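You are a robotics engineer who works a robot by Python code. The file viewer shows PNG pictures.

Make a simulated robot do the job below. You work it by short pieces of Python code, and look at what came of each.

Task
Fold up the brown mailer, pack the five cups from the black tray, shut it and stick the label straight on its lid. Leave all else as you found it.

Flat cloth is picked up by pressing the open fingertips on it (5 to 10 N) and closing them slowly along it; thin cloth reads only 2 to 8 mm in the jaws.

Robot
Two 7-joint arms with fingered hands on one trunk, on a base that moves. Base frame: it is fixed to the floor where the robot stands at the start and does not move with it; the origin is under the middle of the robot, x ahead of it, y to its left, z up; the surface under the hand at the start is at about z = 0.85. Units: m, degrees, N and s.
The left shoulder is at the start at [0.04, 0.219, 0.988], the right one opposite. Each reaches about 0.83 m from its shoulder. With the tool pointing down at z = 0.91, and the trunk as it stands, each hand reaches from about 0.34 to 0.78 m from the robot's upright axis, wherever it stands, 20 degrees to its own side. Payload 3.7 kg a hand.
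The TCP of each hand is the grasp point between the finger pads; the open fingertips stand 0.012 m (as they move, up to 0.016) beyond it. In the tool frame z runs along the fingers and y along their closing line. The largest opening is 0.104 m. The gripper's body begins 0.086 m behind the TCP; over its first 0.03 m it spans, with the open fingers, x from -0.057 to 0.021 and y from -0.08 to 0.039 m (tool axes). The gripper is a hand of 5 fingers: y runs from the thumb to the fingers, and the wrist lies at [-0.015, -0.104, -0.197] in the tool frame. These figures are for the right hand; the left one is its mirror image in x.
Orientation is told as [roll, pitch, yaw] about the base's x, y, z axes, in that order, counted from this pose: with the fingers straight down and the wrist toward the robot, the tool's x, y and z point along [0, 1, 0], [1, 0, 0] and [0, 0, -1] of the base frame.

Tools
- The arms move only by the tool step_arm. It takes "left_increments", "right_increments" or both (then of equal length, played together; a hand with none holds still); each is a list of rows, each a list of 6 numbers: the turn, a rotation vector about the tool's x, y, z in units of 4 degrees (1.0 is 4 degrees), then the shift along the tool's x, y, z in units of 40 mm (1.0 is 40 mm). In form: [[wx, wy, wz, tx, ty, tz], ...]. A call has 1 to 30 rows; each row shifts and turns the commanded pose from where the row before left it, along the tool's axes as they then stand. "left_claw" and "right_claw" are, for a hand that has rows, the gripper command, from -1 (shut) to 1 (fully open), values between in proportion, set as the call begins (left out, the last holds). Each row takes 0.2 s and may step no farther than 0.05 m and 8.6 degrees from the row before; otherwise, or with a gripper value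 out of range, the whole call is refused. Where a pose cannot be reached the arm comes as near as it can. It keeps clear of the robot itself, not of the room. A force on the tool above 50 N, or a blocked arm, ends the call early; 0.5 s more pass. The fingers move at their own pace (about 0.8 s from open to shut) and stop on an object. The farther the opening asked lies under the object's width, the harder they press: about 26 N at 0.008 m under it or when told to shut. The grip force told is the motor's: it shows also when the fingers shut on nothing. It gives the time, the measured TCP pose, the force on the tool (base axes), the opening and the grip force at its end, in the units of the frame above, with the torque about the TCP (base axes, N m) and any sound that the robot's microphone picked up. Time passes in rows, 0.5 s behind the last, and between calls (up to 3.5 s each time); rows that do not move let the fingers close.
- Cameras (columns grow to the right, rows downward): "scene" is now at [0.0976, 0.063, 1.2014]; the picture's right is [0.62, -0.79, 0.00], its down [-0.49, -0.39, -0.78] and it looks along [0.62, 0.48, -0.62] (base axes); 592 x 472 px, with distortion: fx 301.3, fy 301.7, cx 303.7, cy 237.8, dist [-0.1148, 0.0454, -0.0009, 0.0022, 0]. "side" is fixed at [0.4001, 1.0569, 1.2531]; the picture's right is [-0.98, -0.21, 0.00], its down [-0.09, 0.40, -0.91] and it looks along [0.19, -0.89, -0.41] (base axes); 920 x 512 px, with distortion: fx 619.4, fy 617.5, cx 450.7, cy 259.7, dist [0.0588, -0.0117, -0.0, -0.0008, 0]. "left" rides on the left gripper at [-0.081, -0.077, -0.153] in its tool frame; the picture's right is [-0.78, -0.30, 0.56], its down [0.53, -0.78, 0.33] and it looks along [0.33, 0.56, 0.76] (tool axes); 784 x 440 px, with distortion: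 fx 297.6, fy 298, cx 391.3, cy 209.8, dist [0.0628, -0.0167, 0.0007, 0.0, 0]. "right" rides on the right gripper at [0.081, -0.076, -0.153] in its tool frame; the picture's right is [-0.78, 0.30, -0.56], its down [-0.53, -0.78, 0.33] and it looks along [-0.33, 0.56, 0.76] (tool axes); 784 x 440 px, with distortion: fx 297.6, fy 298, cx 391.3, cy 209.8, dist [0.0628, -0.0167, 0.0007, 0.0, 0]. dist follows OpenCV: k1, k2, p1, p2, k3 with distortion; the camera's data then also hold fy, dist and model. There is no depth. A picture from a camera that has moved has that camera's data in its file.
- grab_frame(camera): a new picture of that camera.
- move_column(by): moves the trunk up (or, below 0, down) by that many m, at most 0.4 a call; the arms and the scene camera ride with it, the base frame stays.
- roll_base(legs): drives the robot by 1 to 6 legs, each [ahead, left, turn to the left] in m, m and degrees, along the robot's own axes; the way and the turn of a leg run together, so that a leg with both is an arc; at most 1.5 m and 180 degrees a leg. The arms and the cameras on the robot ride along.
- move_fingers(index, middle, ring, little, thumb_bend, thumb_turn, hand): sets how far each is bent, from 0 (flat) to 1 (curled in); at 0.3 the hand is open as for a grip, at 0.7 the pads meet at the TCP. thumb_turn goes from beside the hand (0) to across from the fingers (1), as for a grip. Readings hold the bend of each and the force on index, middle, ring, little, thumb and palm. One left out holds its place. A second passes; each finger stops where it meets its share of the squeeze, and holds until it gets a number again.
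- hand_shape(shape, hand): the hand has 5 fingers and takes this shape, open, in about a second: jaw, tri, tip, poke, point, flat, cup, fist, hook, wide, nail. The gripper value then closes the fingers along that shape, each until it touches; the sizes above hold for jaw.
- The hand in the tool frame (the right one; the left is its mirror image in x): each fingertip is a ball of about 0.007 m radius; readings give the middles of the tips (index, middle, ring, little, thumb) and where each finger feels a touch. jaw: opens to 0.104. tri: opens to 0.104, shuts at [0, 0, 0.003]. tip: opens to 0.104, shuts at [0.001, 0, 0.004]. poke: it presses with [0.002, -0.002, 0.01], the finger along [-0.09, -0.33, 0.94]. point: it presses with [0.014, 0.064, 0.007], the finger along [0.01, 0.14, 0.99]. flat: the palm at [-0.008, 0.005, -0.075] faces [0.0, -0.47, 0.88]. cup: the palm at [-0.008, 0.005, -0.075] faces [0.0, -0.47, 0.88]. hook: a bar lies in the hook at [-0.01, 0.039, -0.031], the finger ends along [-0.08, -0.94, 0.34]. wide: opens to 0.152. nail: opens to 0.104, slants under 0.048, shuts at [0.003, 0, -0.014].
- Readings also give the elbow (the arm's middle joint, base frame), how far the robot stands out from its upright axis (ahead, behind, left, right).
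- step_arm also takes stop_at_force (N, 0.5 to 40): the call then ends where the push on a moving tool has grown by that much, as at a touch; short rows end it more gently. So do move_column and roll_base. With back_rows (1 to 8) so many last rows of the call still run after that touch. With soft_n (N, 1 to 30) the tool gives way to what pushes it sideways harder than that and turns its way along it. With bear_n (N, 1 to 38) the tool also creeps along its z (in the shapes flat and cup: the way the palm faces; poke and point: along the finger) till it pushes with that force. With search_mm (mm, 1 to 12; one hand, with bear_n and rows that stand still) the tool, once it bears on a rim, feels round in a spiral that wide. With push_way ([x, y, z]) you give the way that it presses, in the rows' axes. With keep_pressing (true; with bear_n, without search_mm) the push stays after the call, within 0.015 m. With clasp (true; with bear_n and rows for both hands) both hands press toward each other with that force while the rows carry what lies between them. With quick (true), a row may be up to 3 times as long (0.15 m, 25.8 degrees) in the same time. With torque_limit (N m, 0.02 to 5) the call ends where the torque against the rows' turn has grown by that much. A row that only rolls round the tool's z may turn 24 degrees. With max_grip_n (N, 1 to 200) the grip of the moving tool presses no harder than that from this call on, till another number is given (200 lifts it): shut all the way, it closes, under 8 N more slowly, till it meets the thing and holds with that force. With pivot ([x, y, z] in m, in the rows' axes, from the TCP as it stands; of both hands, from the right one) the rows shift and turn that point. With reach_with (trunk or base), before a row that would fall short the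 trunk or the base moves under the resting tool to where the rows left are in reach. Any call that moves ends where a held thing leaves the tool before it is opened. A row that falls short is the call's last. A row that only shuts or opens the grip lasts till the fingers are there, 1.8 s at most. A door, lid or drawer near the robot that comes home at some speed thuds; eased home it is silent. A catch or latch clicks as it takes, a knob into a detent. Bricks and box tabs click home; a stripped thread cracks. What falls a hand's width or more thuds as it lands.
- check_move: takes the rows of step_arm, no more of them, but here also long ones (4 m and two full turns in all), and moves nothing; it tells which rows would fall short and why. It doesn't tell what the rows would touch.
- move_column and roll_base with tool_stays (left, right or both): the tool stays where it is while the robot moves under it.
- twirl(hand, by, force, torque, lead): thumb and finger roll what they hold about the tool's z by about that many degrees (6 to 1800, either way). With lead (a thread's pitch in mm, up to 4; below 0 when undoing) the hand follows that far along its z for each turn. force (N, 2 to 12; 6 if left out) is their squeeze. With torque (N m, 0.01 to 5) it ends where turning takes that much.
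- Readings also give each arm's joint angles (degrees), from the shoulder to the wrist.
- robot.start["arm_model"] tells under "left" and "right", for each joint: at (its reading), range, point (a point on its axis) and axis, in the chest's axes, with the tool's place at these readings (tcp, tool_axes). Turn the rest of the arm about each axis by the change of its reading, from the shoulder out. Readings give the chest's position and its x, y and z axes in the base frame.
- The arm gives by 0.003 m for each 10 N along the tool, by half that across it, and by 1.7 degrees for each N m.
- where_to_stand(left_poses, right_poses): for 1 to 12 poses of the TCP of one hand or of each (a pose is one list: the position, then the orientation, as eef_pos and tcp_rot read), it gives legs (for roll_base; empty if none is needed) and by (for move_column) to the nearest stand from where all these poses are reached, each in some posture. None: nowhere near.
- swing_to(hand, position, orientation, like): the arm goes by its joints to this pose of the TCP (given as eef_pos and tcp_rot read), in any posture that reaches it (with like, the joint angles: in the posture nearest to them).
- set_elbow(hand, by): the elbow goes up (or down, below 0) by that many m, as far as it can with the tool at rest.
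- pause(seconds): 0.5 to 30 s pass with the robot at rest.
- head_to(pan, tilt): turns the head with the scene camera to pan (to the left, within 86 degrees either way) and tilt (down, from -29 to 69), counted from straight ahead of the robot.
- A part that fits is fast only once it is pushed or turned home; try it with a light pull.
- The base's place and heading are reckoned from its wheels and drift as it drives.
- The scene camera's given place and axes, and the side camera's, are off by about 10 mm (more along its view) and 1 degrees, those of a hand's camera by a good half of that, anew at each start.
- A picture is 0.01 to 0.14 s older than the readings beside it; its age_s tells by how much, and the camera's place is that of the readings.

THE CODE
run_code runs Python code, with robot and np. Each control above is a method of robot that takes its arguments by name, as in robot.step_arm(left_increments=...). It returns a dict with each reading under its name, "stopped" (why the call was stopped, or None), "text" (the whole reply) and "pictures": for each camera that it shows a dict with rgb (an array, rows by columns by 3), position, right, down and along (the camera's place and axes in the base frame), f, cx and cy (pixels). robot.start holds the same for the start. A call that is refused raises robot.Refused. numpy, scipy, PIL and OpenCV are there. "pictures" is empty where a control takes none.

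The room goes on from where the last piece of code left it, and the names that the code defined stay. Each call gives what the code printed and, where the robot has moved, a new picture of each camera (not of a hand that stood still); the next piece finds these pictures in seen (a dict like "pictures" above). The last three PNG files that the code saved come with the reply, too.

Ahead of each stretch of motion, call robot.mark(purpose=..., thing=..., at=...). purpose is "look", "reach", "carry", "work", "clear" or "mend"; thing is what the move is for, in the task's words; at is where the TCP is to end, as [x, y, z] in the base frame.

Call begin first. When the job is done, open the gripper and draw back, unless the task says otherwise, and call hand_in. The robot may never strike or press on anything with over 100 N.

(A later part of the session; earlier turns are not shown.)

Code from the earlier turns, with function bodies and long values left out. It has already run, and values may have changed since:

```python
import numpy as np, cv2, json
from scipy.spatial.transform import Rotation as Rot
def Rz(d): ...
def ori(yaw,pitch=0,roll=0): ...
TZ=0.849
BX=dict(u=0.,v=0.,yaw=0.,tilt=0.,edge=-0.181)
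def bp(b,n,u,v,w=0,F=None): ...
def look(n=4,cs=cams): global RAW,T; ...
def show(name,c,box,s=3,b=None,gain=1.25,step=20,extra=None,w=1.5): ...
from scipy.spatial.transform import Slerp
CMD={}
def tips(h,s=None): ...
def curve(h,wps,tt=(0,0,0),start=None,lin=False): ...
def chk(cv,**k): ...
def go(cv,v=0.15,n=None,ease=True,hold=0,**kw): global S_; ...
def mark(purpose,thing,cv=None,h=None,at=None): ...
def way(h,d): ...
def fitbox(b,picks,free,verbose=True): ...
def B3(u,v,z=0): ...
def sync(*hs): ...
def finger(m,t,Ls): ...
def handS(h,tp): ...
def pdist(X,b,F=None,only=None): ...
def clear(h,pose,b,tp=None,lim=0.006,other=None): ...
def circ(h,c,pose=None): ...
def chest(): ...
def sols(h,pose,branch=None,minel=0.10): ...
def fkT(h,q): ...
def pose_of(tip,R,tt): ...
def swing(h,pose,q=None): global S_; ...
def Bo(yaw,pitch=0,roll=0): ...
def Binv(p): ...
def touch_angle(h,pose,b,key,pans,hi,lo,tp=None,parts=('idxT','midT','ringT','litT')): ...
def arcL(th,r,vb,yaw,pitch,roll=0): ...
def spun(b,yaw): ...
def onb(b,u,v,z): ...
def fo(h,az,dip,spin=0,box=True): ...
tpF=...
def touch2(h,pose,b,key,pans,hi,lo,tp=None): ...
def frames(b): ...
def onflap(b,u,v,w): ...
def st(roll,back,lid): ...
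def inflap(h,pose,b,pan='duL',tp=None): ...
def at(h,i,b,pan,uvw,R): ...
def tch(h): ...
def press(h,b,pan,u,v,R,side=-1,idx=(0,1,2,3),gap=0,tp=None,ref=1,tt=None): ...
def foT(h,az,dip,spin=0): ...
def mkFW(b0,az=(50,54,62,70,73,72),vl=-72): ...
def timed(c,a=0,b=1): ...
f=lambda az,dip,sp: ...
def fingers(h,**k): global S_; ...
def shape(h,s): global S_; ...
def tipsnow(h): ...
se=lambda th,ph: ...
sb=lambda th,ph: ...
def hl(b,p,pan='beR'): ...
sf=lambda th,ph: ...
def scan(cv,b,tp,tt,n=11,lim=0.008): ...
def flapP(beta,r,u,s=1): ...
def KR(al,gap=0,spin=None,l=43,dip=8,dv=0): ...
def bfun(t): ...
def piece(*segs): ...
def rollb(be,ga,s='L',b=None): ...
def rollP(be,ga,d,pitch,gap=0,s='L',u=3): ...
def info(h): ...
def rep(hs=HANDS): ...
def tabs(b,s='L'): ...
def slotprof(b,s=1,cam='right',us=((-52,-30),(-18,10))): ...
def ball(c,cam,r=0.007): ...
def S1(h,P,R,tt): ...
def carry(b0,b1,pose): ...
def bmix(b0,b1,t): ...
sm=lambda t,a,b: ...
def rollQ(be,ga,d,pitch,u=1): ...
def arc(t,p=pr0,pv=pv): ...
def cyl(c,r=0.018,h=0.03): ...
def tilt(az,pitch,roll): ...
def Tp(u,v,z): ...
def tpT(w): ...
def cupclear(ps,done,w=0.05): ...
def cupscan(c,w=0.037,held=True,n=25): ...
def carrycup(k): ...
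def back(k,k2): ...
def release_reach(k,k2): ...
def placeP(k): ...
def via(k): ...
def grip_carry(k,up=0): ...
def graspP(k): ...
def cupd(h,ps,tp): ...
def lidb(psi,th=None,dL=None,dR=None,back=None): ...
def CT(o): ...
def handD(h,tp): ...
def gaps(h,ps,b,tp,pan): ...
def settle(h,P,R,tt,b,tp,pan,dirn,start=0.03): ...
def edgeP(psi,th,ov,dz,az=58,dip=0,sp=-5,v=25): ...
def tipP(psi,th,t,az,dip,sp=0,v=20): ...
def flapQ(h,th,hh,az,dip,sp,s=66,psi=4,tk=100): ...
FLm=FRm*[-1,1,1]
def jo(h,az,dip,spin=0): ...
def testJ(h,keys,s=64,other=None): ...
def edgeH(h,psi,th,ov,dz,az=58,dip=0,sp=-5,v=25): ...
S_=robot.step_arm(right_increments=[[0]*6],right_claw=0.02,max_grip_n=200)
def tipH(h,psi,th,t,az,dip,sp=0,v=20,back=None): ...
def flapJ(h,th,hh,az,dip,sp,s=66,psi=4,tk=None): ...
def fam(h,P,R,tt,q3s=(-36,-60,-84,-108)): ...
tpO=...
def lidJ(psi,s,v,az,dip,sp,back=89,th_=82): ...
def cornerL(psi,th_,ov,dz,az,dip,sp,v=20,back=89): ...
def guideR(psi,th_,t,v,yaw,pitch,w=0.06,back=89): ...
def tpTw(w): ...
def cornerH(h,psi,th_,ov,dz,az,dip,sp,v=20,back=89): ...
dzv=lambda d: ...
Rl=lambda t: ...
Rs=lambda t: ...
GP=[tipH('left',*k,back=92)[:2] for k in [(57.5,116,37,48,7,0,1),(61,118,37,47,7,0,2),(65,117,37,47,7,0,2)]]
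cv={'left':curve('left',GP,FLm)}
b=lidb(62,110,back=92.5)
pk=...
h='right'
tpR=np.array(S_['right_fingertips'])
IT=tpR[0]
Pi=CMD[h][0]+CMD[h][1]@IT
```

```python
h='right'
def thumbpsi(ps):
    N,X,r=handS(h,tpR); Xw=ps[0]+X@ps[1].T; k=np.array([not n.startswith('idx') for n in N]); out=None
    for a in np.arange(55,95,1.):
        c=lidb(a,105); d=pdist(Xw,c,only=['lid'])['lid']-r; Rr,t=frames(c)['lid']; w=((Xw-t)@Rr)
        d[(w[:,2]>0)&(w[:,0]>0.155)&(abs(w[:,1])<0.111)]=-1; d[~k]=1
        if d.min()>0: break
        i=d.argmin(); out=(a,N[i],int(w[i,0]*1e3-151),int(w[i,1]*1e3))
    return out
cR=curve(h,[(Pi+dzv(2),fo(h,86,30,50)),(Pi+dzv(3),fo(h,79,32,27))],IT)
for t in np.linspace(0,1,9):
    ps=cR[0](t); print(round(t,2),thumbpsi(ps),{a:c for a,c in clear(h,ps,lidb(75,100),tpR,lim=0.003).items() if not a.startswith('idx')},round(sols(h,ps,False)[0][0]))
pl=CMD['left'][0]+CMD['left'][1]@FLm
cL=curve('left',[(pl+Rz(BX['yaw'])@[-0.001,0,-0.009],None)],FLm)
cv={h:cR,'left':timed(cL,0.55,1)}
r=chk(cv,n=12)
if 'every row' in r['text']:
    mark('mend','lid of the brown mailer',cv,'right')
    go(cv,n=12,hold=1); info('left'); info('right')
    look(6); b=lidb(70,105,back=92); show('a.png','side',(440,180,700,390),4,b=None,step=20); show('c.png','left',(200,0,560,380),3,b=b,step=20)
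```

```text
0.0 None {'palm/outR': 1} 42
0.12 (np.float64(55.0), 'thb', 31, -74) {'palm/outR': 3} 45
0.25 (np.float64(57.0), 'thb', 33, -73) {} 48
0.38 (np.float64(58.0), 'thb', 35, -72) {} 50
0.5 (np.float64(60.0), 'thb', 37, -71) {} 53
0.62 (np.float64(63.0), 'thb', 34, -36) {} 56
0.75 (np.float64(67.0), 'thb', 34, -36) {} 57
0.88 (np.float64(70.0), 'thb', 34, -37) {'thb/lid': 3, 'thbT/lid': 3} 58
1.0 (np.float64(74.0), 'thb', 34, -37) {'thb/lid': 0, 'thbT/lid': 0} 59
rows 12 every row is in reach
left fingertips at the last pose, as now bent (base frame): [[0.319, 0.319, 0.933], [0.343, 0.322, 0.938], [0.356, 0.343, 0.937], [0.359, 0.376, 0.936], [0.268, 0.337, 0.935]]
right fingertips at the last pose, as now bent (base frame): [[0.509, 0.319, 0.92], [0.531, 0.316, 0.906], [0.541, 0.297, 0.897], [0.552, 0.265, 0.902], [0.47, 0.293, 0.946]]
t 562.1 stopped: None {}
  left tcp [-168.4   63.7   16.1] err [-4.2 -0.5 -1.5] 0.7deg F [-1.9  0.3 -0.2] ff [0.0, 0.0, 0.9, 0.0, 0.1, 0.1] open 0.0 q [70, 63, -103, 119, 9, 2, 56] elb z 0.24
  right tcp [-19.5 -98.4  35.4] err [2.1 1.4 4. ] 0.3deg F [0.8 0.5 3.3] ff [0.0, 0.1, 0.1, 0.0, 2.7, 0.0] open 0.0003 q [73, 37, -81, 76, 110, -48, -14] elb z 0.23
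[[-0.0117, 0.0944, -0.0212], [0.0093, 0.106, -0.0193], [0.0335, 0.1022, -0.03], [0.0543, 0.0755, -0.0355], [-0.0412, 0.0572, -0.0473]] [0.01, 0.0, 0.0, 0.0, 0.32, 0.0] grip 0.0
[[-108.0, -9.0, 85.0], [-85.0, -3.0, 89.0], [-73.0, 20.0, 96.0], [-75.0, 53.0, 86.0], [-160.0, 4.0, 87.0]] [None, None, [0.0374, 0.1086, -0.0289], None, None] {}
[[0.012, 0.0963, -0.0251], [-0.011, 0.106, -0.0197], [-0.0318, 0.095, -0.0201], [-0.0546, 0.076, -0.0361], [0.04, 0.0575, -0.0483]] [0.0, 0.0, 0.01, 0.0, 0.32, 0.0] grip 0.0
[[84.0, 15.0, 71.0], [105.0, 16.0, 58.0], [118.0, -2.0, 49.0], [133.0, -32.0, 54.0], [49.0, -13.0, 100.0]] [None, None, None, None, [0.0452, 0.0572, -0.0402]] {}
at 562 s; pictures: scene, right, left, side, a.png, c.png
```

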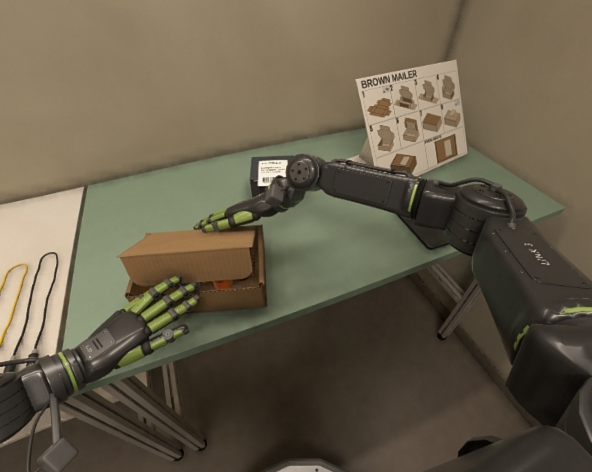

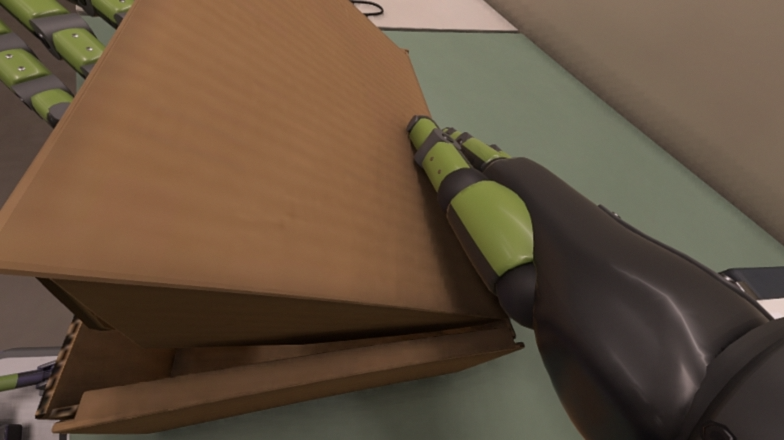

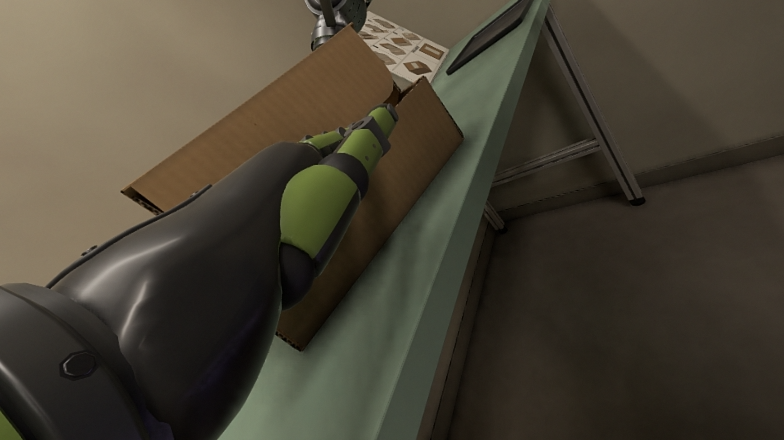

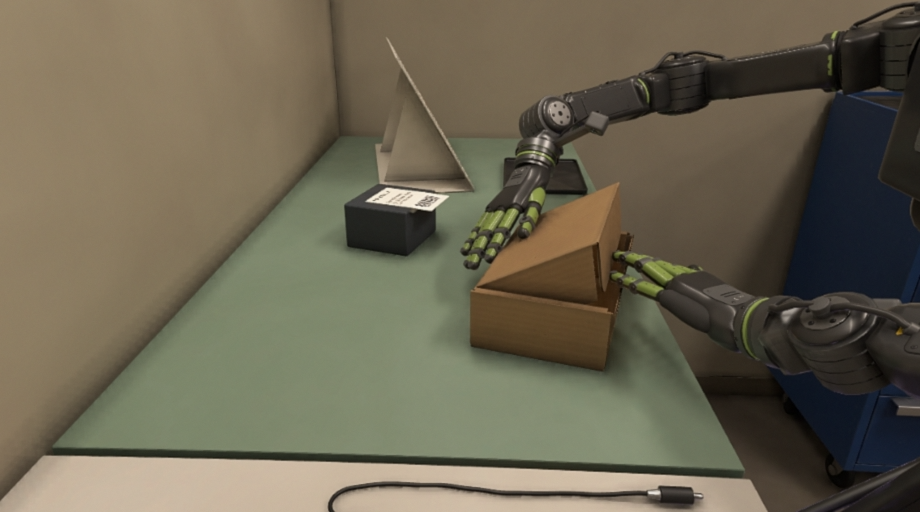

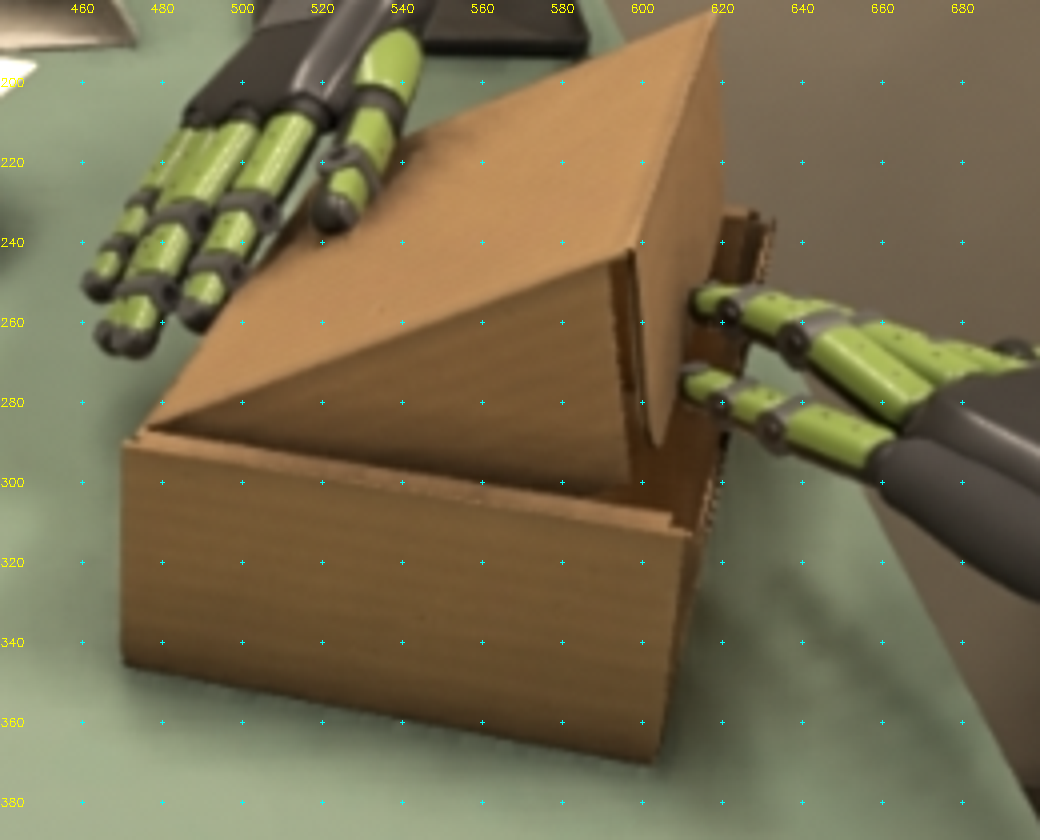

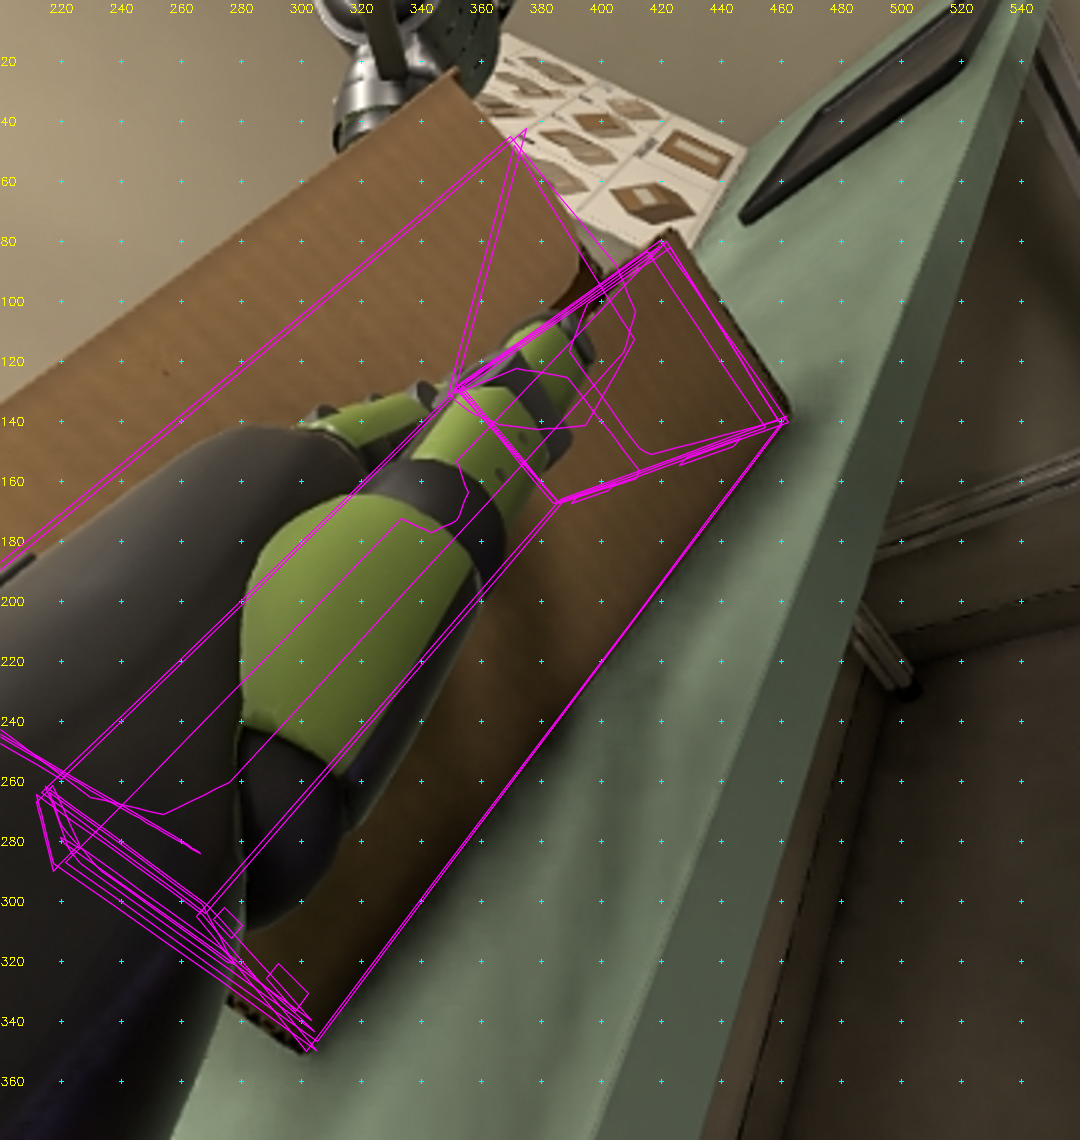

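```python
h='right'; Pi=CMD[h][0]+CMD[h][1]@IT
cR=curve(h,[(Pi+dzv(-2),fo(h,77,31,11))],IT)
ps=cR[0](1); print(thumbpsi(ps),clear(h,ps,lidb(75,100),tpR,lim=0.003),np.round(Binv(ps[0]+ps[1]@tpR[4])))
mark('mend','lid of the brown mailer',{h:cR},'right')
go({h:cR},n=7,hold=1); info('left'); info('right')
look(6); b=lidb(70,105,back=92); show('a.png','side',(440,180,700,390),4,b=None,step=20); show('c.png','left',(200,0,560,380),3,b=b,step=20); show('b.png','right',(0,100,560,440),2,b=None,step=50,gain=1.6)
```

```text
(np.float64(90.0), 'thb', 30, -40) {'idx/back': -1, 'idxT/back': -2, 'idx/lid': -1, 'idxT/lid': -2, 'thb/lid': -8, 'thbT/lid': -8} [ 45. -19.  85.]
t 564.4 stopped: None {}
  left tcp [-168.6   64.    16. ] err [-4.4 -0.2 -1.6] 0.7deg F [-1.8  1.1 -1.5] ff [0.0, 0.0, 2.2, 0.0, 0.1, 0.0] open 0.0 q [70, 63, -103, 119, 9, 2, 56] elb z 0.24
  right tcp [  -2.3 -106.4   33.6] err [2.5 3.3 9.3] 1.0deg F [2.1 2.  7.9] ff [0.0, 0.0, 0.0, 0.1, 7.6, 0.0] open 0.0958 q [73, 37, -81, 78, 103, -44, -23] elb z 0.23
[[-0.0107, 0.0925, -0.0208], [0.0093, 0.106, -0.0193], [0.0336, 0.0971, -0.0243], [0.0543, 0.0755, -0.0355], [-0.0412, 0.0572, -0.0473]] [0.01, 0.0, 0.0, 0.0, 0.32, 0.0] grip 0.1
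[[-109.0, -8.0, 83.0], [-86.0, -3.0, 89.0], [-75.0, 21.0, 88.0], [-76.0, 53.0, 86.0], [-161.0, 4.0, 87.0]] [None, None, [0.0374, 0.105, -0.0227], None, None] {}
[[0.0121, 0.0956, -0.0239], [-0.011, 0.106, -0.0197], [-0.0318, 0.095, -0.0201], [-0.0546, 0.076, -0.0361], [0.0411, 0.0573, -0.0477]] [0.0, 0.0, 0.01, 0.0, 0.7, 0.0] grip 0.1
[[84.0, 16.0, 74.0], [108.0, 19.0, 68.0], [124.0, 3.0, 63.0], [140.0, -26.0, 72.0], [46.0, -15.0, 96.0]] [None, None, None, None, [0.0479, 0.059, -0.041]] {}
at 564 s; pictures: scene, right, side, a.png, c.png, b.png
```

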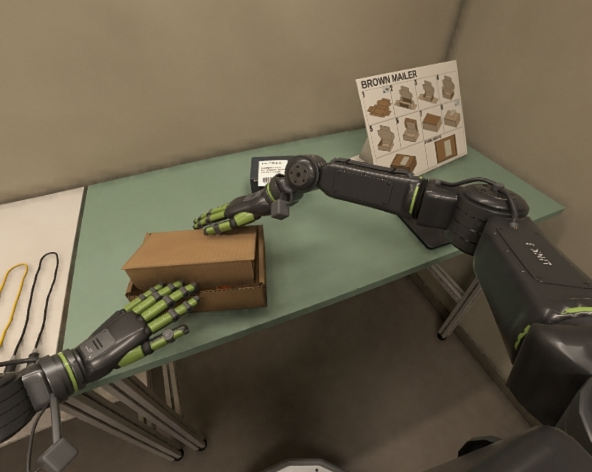

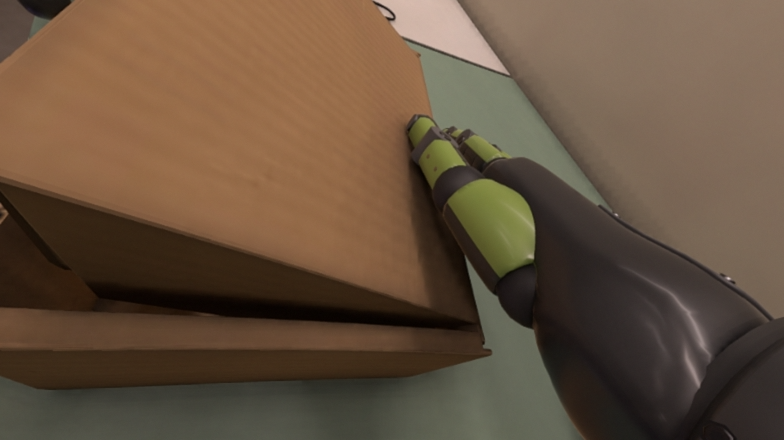

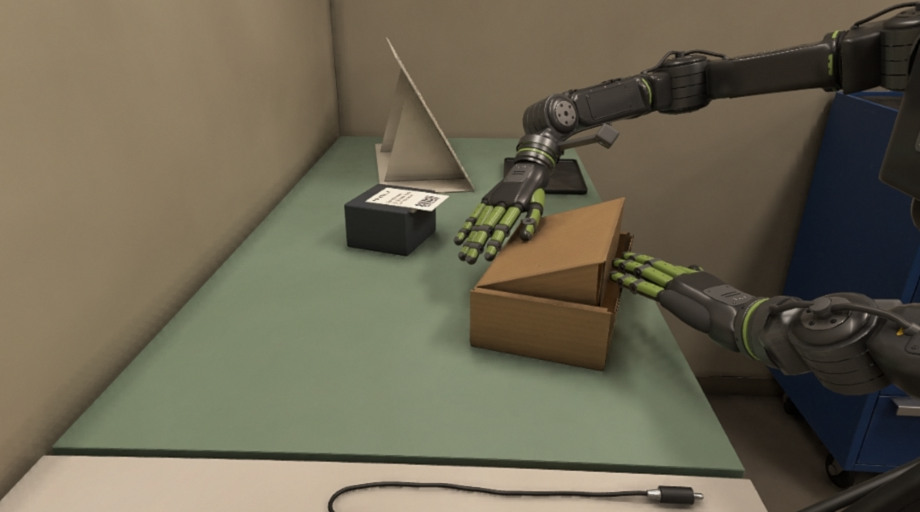

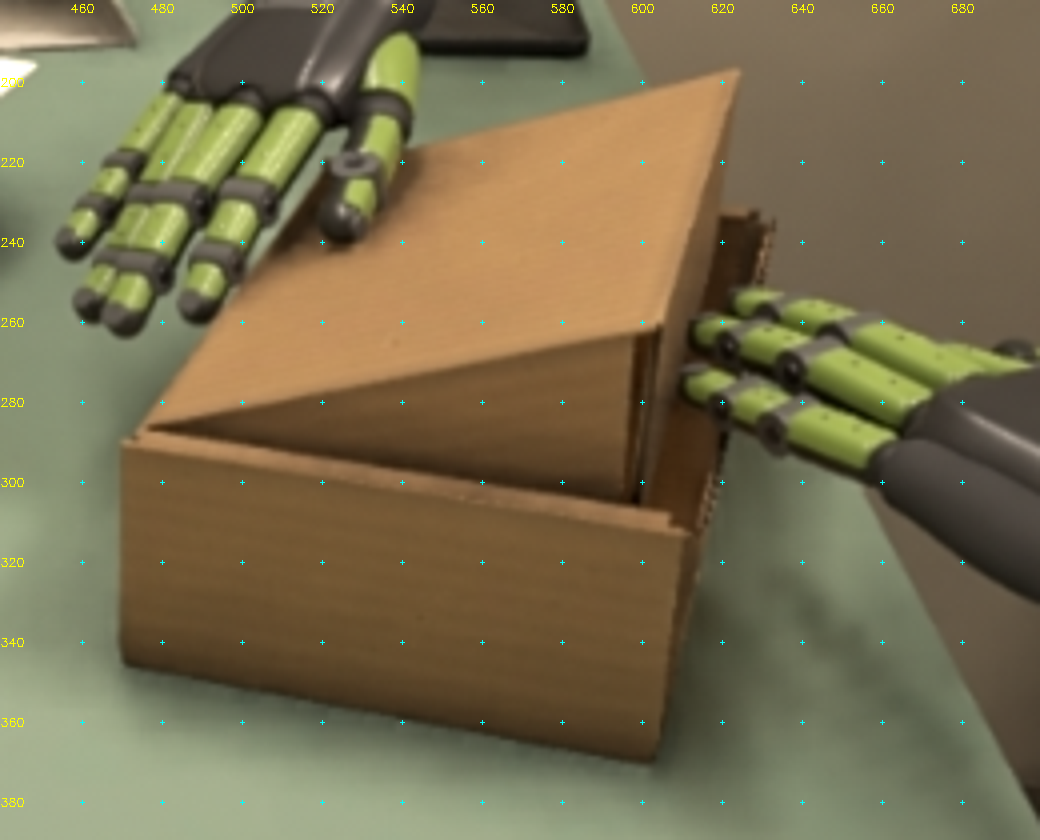

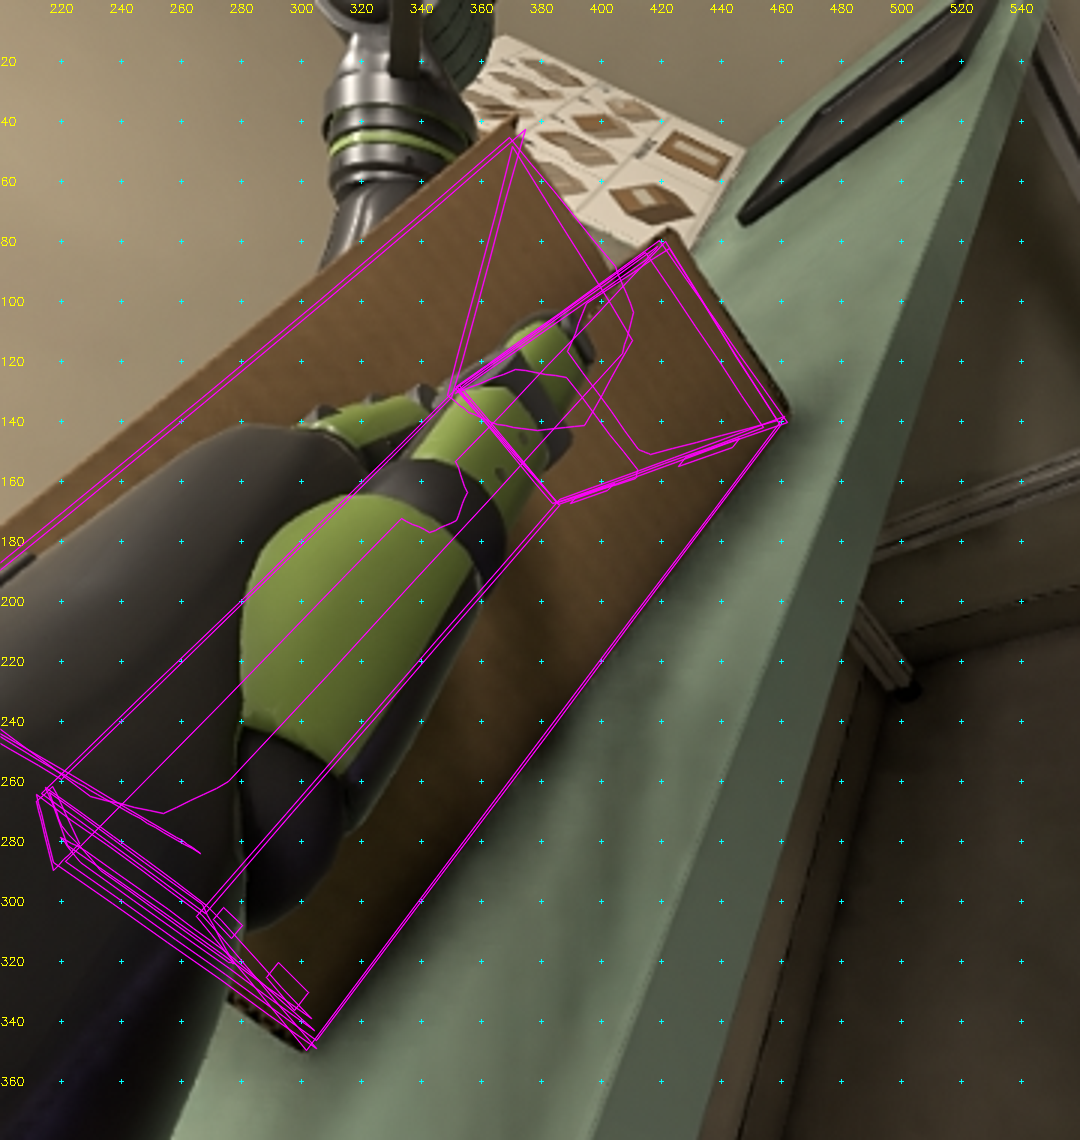

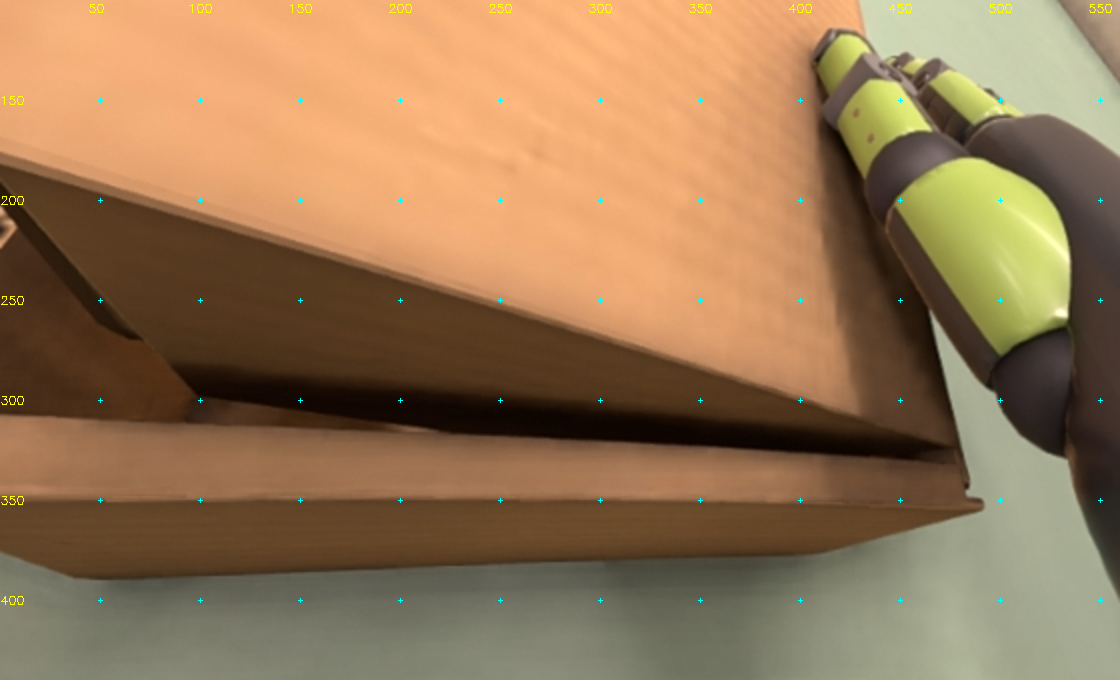

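```python
sync('left'); pl=CMD['left'][0]+CMD['left'][1]@FLm; print(np.round(Binv(pl)))
cL=curve('left',[(B3(-99,3,94),None),(B3(-108,14,112),fo('left',-52,9,1)),(B3(-100,26,132),fo('left',-57,11,2))],FLm)
mark('mend','lid of the brown mailer',{'left':cL},'left')
go({'left':cL},v=0.05); info('right')
look(6); b=lidb(80,95,back=92); show('a.png','side',(440,180,700,390),4,b=None,step=20); show('c.png','left',(200,0,560,400),2.7,b=b,step=20)
```

```text
[-83.  -3.  90.]
t 566.2 stopped: None {}
  left tcp [-167.5  107.1   62.4] err [ 0.8  0.4 -1.1] 0.2deg F [-0.4  0.7 -0.2] ff [0.0, 0.1, 0.0, 0.0, 0.0, 0.0] open 0.0 q [104, 64, -131, 115, -1, 21, 76] elb z 0.32
  right tcp [  -4.5 -107.9   28.6] err [0.3 1.8 4.3] 0.4deg F [0.3 0.9 3. ] ff [0.4, 0.0, 0.0, 0.0, 2.2, 0.1] open 0.0958 q [74, 37, -81, 78, 103, -45, -23] elb z 0.23
[[0.0121, 0.0956, -0.0239], [-0.011, 0.106, -0.0197], [-0.0318, 0.095, -0.0201], [-0.0546, 0.076, -0.0361], [0.041, 0.0565, -0.0458]] [0.0, 0.0, 0.01, 0.0, 0.71, 0.0] grip 0.1
[[82.0, 15.0, 69.0], [106.0, 18.0, 62.0], [122.0, 1.0, 57.0], [138.0, -27.0, 66.0], [44.0, -17.0, 89.0]] [[0.0177, 0.0818, -0.0319], None, None, None, [0.0455, 0.0561, -0.0389]] {}
at 566 s; pictures: scene, right, left, side, a.png, c.png
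```

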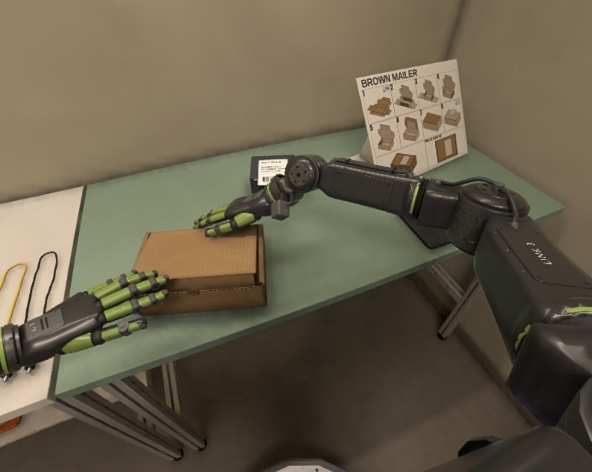

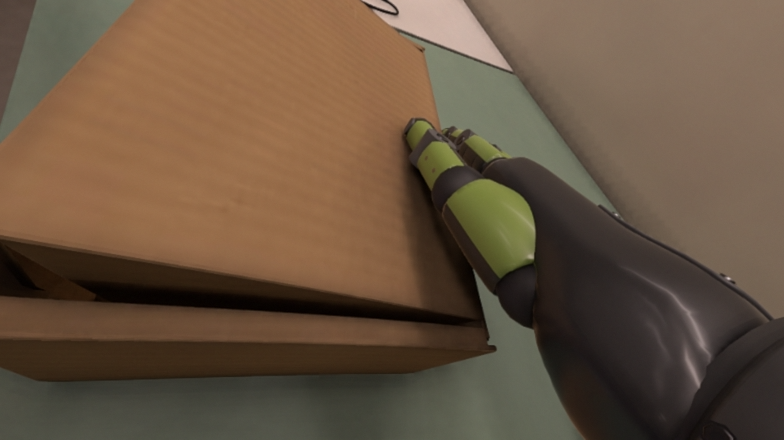

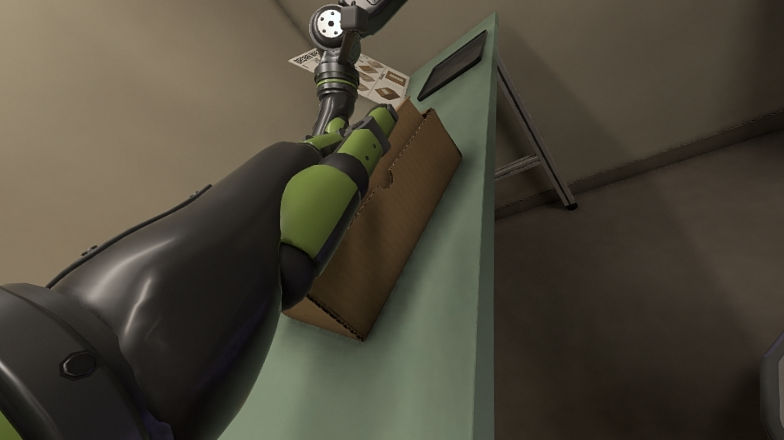

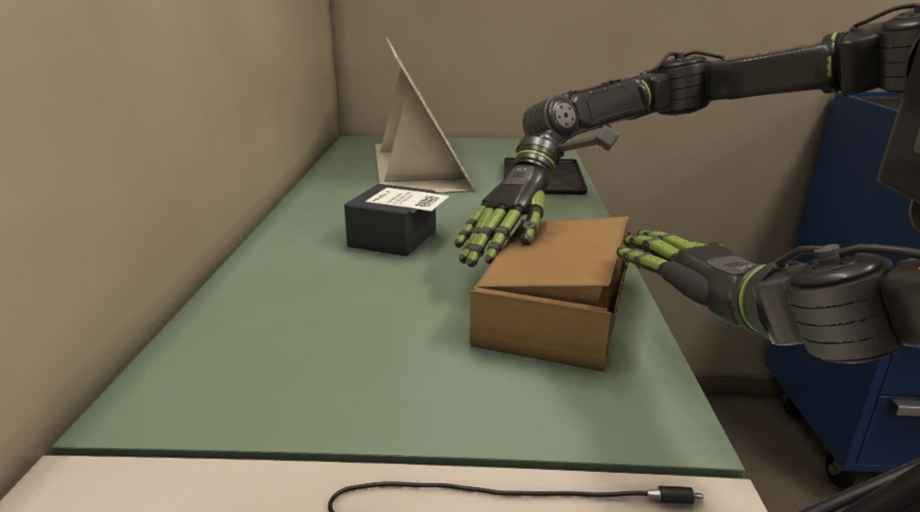

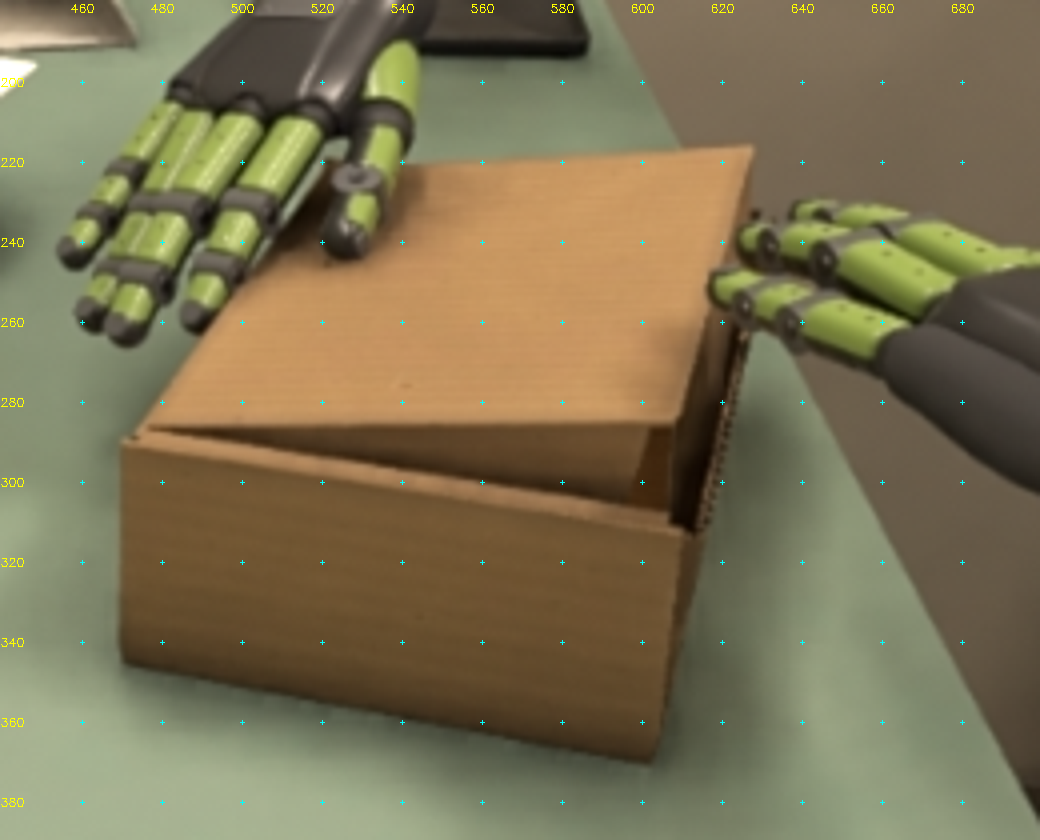

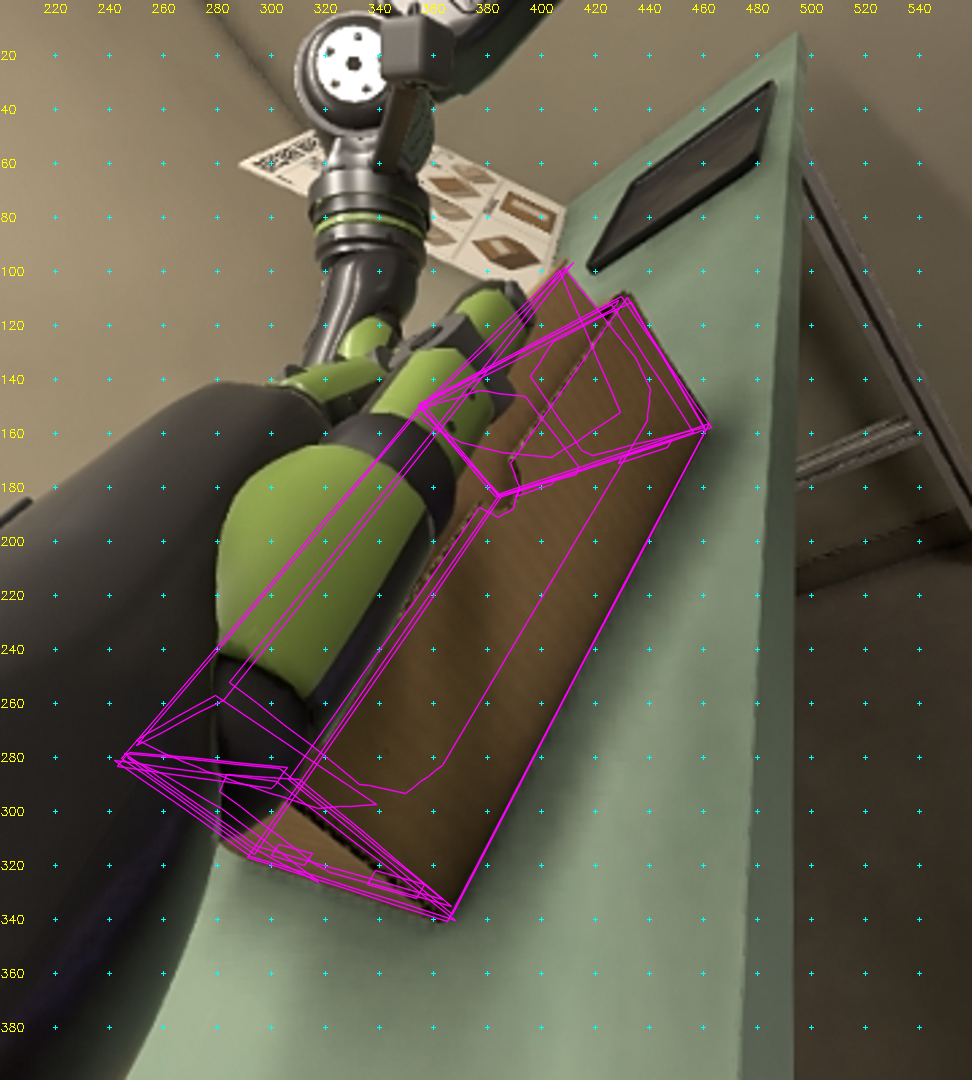

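```python
LC=np.array([[243.6,-226],[219,-299],[110.7,-263.5],[133.4,-190.5]]); LZ=75.5
ld=(LC[0]+LC[1]-LC[2]-LC[3]); laz=np.degrees(np.arctan2(ld[1],ld[0])); ld=np.r_[ld/np.linalg.norm(ld),0]; Lnear=Tp(*(LC[2]+LC[3])/2,LZ); print(laz)
def pinchR(az,p,beta): return ori(az,p)@Rot.from_euler('y',beta,degrees=True).as_matrix()
PT=np.array([0,0,0.003])
bc=lidb(90,89,back=91)
for p in (50,55,60):
  for beta in (0,20,30,40):
    R=pinchR(laz,p,beta); P=Lnear+ld*0.014; o=[]
    for back,w in((0,0.001),(0,0.036),(0.045,0.036)):
        ps=(P-ld*back-R@PT,R); o.append(clear('right',ps,bc,tpTw(w),lim=0.035))
    Rp=pinchR(BX['yaw'],p,beta)
    print(p,beta,'wrist',np.round((P+R@[-0.015,-0.104,-0.197]-[0,0,TZ])*1e3),{k:v for k,v in o[2].items() if k.split('/')[1] in('outR','table','lid')},S1('right',P,R,PT),S1('right',B3(-45,-19,100),Rp,PT))
```

```text
-18.001196906572495
50 0 wrist [ -76. -178.  122.] {'thb/lid': 32, 'flange/lid': 21, 'cam/lid': 23, 'palm/outR': 33, 'thb/outR': 24, 'flange/outR': 14, 'cam/outR': 34} [(50, [54, 28, -66, 81, -29, -65, 89])] None
50 20 wrist [ -85. -246.  112.] {} [(61, [52, 38, -66, 83, -32, -43, 108])] [(18, [54, 22, -90, 121, -35, -97, 97])]
50 30 wrist [ -81. -278.  101.] {} [(58, [41, 35, -48, 81, -38, -25, 108])] [(21, [64, 27, -102, 123, -33, -92, 115])]
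50 40 wrist [ -74. -309.   87.] {} [(32, [42, 37, -48, 76, -63, -14, 140])] [(21, [79, 28, -120, 123, -34, -90, 137])]
55 0 wrist [ -79. -177.  103.] {'palm/lid': 31, 'thb/lid': 26, 'flange/lid': 8, 'cam/lid': 7, 'palm/outR': 25, 'thb/outR': 19, 'flange/outR': 0, 'cam/outR': 19} [(50, [52, 27, -66, 79, -37, -64, 94])] [(1, [53, 9, -90, 109, -42, -114, 82])]
55 20 wrist [ -87. -245.   94.] {'cam/lid': 19, 'cam/outR': 18} [(58, [47, 35, -60, 82, -43, -41, 111])] [(20, [51, 22, -90, 119, -43, -95, 96])]
55 30 wrist [ -83. -278.   84.] {'cam/outR': 30} [(52, [40, 34, -48, 79, -55, -25, 120])] [(23, [61, 27, -102, 121, -41, -92, 114])]
55 40 wrist [ -74. -308.   71.] {'flange/table': 27} [(14, [41, 36, -48, 74, -85, -17, 158])] [(23, [76, 28, -120, 121, -40, -91, 135])]
60 0 wrist [ -81. -177.   84.] {'palm/lid': 24, 'thb/lid': 22, 'flange/lid': 1, 'cam/lid': -9, 'palm/outR': 17, 'thb/outR': 13, 'flange/outR': -9, 'cam/outR': 4} [(49, [50, 26, -66, 77, -45, -64, 98])] None
60 20 wrist [ -88. -245.   75.] {'cam/lid': 2, 'cam/outR': 0, 'flange/table': 31} [(55, [42, 32, -54, 79, -56, -39, 115])] [(18, [54, 22, -96, 117, -47, -97, 100])]
60 30 wrist [ -83. -278.   67.] {'cam/lid': 27, 'cam/outR': 18, 'flange/table': 22} [(36, [42, 35, -54, 77, -69, -30, 136])] [(25, [53, 28, -96, 119, -51, -87, 109])]
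60 40 wrist [ -73. -309.   56.] {'flange/table': 11} [(3, [46, 38, -60, 71, -92, -27, 169])] [(26, [68, 30, -114, 118, -49, -87, 129])]
at 566 s; pictures: none, as the robot has not moved
```

```python
sync('right')
Rk=pinchR(laz,52,30); Pw=Tp(68,-222,103)
R0_=CMD['right'][1]; sl=Slerp([0,1],Rot.from_matrix([R0_,Rk])); Rs=lambda t:sl(t).as_matrix(); p0=CMD['right'][0]
print(np.round((p0-[0,0,TZ])*1e3))
cR=curve('right',[(p0+[0.006,-0.004,0.03],Rs(0.03)),(Tp(25,-160,90),Rs(0.4)),(Pw,Rk)])
Rlp=fo('left',-62,11,2)
cL=curve('left',[(B3(-62,30,126),Rlp),(B3(-44,30,108),Rlp),(B3(-44,30,76),Rlp)],FLm)
cv={'left':cL,'right':timed(cR,0.35,1)}
scan(cv,lambda t:lidb(80+11*sm(t,0.6,0.95),92,back=91),tpF,{'left':FLm,'right':np.zeros(3)},n=11,lim=0.012)
print(clear('right',(Pw,Rk),bc,tpO,lim=0.03))
chk(cv,v=0.2)
```

```text
[  -5. -108.   28.]
0.00 l [-100, 26, 132] {} 29 r [58, -73, 28] {'idx/back': -2, 'idxT/back': -5, 'idx/lid': -2, 'idxT/lid': -5, 'thb/lid': 1, 'thbT/lid': -2} 60
0.10 l [-89, 27, 132] {} 33 r [58, -73, 28] {'idx/back': -2, 'idxT/back': -5, 'idx/lid': -2, 'idxT/lid': -5, 'thb/lid': 1, 'thbT/lid': -2} 60
0.20 l [-79, 29, 130] {} 36 r [58, -73, 28] {'idx/back': -2, 'idxT/back': -5, 'idx/lid': -2, 'idxT/lid': -5, 'thb/lid': 1, 'thbT/lid': -2} 60
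0.30 l [-70, 29, 128] {} 40 r [58, -73, 28] {'idx/back': -2, 'idxT/back': -5, 'idx/lid': -2, 'idxT/lid': -5, 'thb/lid': 1, 'thbT/lid': -2} 60
0.40 l [-62, 30, 126] {} 43 r [59, -73, 34] {'idx/back': 4, 'idxT/back': -2, 'idx/lid': 4, 'idxT/lid': -2, 'thb/lid': 7, 'thbT/lid': 5} 61
0.50 l [-53, 30, 121] {'idxT/lid': 11, 'idxT/tuck': 11} 45 r [68, -77, 63] {} 61
0.60 l [-46, 30, 114] {'idxT/lid': 2, 'midT/lid': 8, 'ringT/lid': 8, 'litT/lid': 11, 'idxT/tuck': 2} 48 r [88, -101, 84] {} 51
0.70 l [-44, 30, 105] {'idx/lid': 9, 'idxT/lid': 0, 'midT/lid': 5, 'ringT/lid': 5, 'litT/lid': 7, 'idx/tuck': 9, 'idxT/tuck': 0} 49 r [112, -127, 94] {} 44
0.80 l [-44, 30, 97] {'idxT/lid': 3, 'midT/lid': 6, 'ringT/lid': 5, 'litT/lid': 6, 'idxT/tuck': 4} 50 r [135, -147, 100] {} 42
0.90 l [-44, 30, 87] {'idxT/front': 8, 'idxT/lid': 3, 'midT/lid': 4, 'ring/lid': 11, 'ringT/lid': 2, 'litT/lid': 3, 'idxT/tuck': 4} 51 r [151, -159, 103] {} 43
1.00 l [-44, 30, 76] {'idx/front': 3, 'idxT/front': 2, 'mid/front': 8, 'palm/front': 8, 'ring/front': 9, 'idx/lid': 3, 'idxT/lid': -7, 'mid/lid': 4, 'midT/lid': -5, 'ring/lid': 1, 'ringT/lid': -8, 'lit/lid': 3, 'litT/lid': -7, 'idx/tuck': 3, 'idxT/tuck': -3, 'mid/tuck': 11, 'ring/tuck': 11, 'mid/feL': 11, 'palm/feL': 10, 'ring/feL': 9, 'lit/feL': 7, 'ring/duL': 8, 'lit/duL': 9, 'litT/duL': 12, 'mid/outL': 12, 'palm/outL': 6, 'ring/outL': 5, 'lit/outL': 5, 'mid/topL': 12, 'ring/topL': 5, 'palm/topL': 7, 'lit/topL': 5, 'mid/inL': 12, 'ring/inL': 6, 'palm/inL': 11, 'lit/inL': 6} 52 r [158, -164, 103] {} 44
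{}
rows 28 every row is in reach
left fingertips at the last pose, as now bent (base frame): [[0.362, 0.354, 0.92], [0.386, 0.35, 0.923], [0.403, 0.368, 0.923], [0.415, 0.399, 0.922], [0.318, 0.384, 0.926]]
right fingertips at the last pose, as now bent (base frame): [[0.601, 0.124, 1.043], [0.616, 0.104, 1.042], [0.615, 0.086, 1.027], [0.597, 0.06, 1.013], [0.553, 0.146, 1.033]]
at 566 s; pictures: scene, side
```

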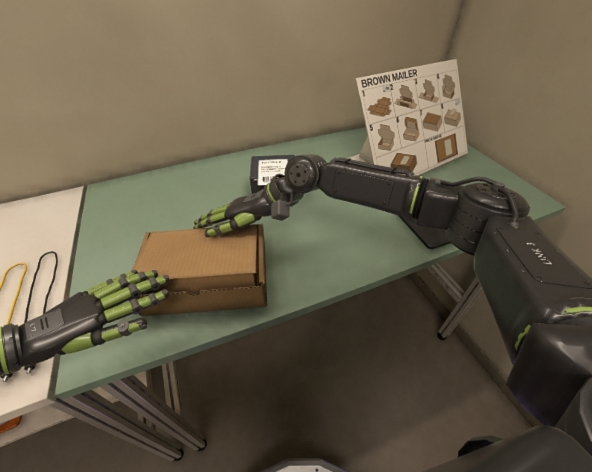

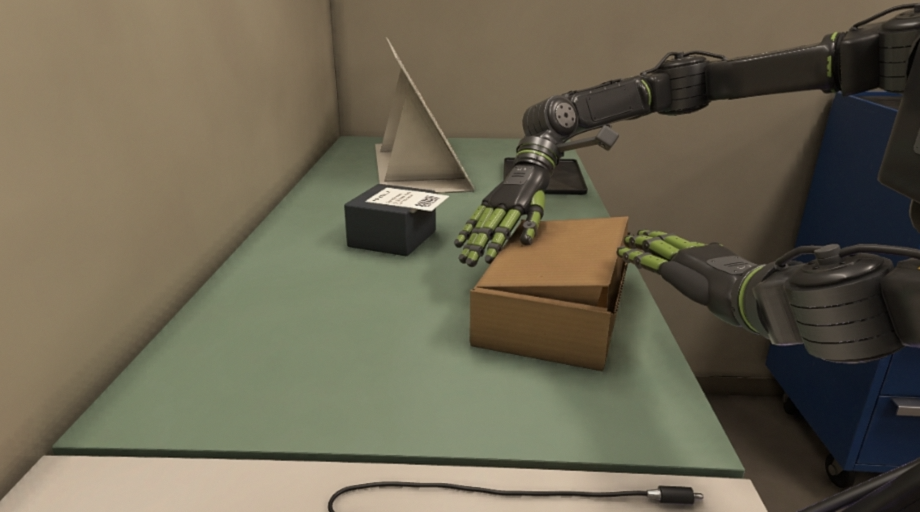

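```python
cL=curve('left',[(B3(-62,34,124),Rlp),(B3(-42,36,108),Rlp),(B3(-42,36,76),Rlp)],FLm)
mark('work','lid of the brown mailer',{'left':cL},'left')
go({'left':cL},v=0.06,hold=1); info('left')
look(4); b=lidb(90,89,back=91); show('a.png','side',(440,180,700,390),4,b=None,step=20); show('c.png','right',(0,0,560,440),2,b=None,step=50)
```

```text
t 568.7 stopped: None {}
  left tcp [-101.3  103.5    8.6] err [ 1.6 -0.3  1.1] 0.9deg F [0.9 0.1 5.2] ff [0.5, 0.9, 1.7, 1.9, 0.0, 0.0] open 0.0 q [89, 52, -121, 91, 4, 35, 68] elb z 0.28
  right tcp [  -4.9 -108.3   28.6] err [-0.3 -0.4  0.9] 0.2deg F [ 0.6 -0.1  1.1] ff [0.9, 0.0, 0.0, 0.0, 0.1, 0.0] open 0.0958 q [74, 37, -82, 78, 102, -45, -22] elb z 0.23
[[-0.0123, 0.0971, -0.0258], [0.0109, 0.1068, -0.0205], [0.0329, 0.0983, -0.0263], [0.0552, 0.0777, -0.0376], [-0.0412, 0.0572, -0.0473]] [0.0, 0.0, 0.0, 0.0, 0.32, 0.0] grip 0.0
[[-67.0, 37.0, 80.0], [-41.0, 38.0, 79.0], [-27.0, 58.0, 79.0], [-18.0, 89.0, 78.0], [-114.0, 63.0, 79.0]] [[-0.0123, 0.093, -0.0198], [0.0107, 0.1033, -0.0148], [0.033, 0.0964, -0.0207], [0.0542, 0.075, -0.0343], None] {}
at 569 s; pictures: scene, left, side, a.png, c.png
```

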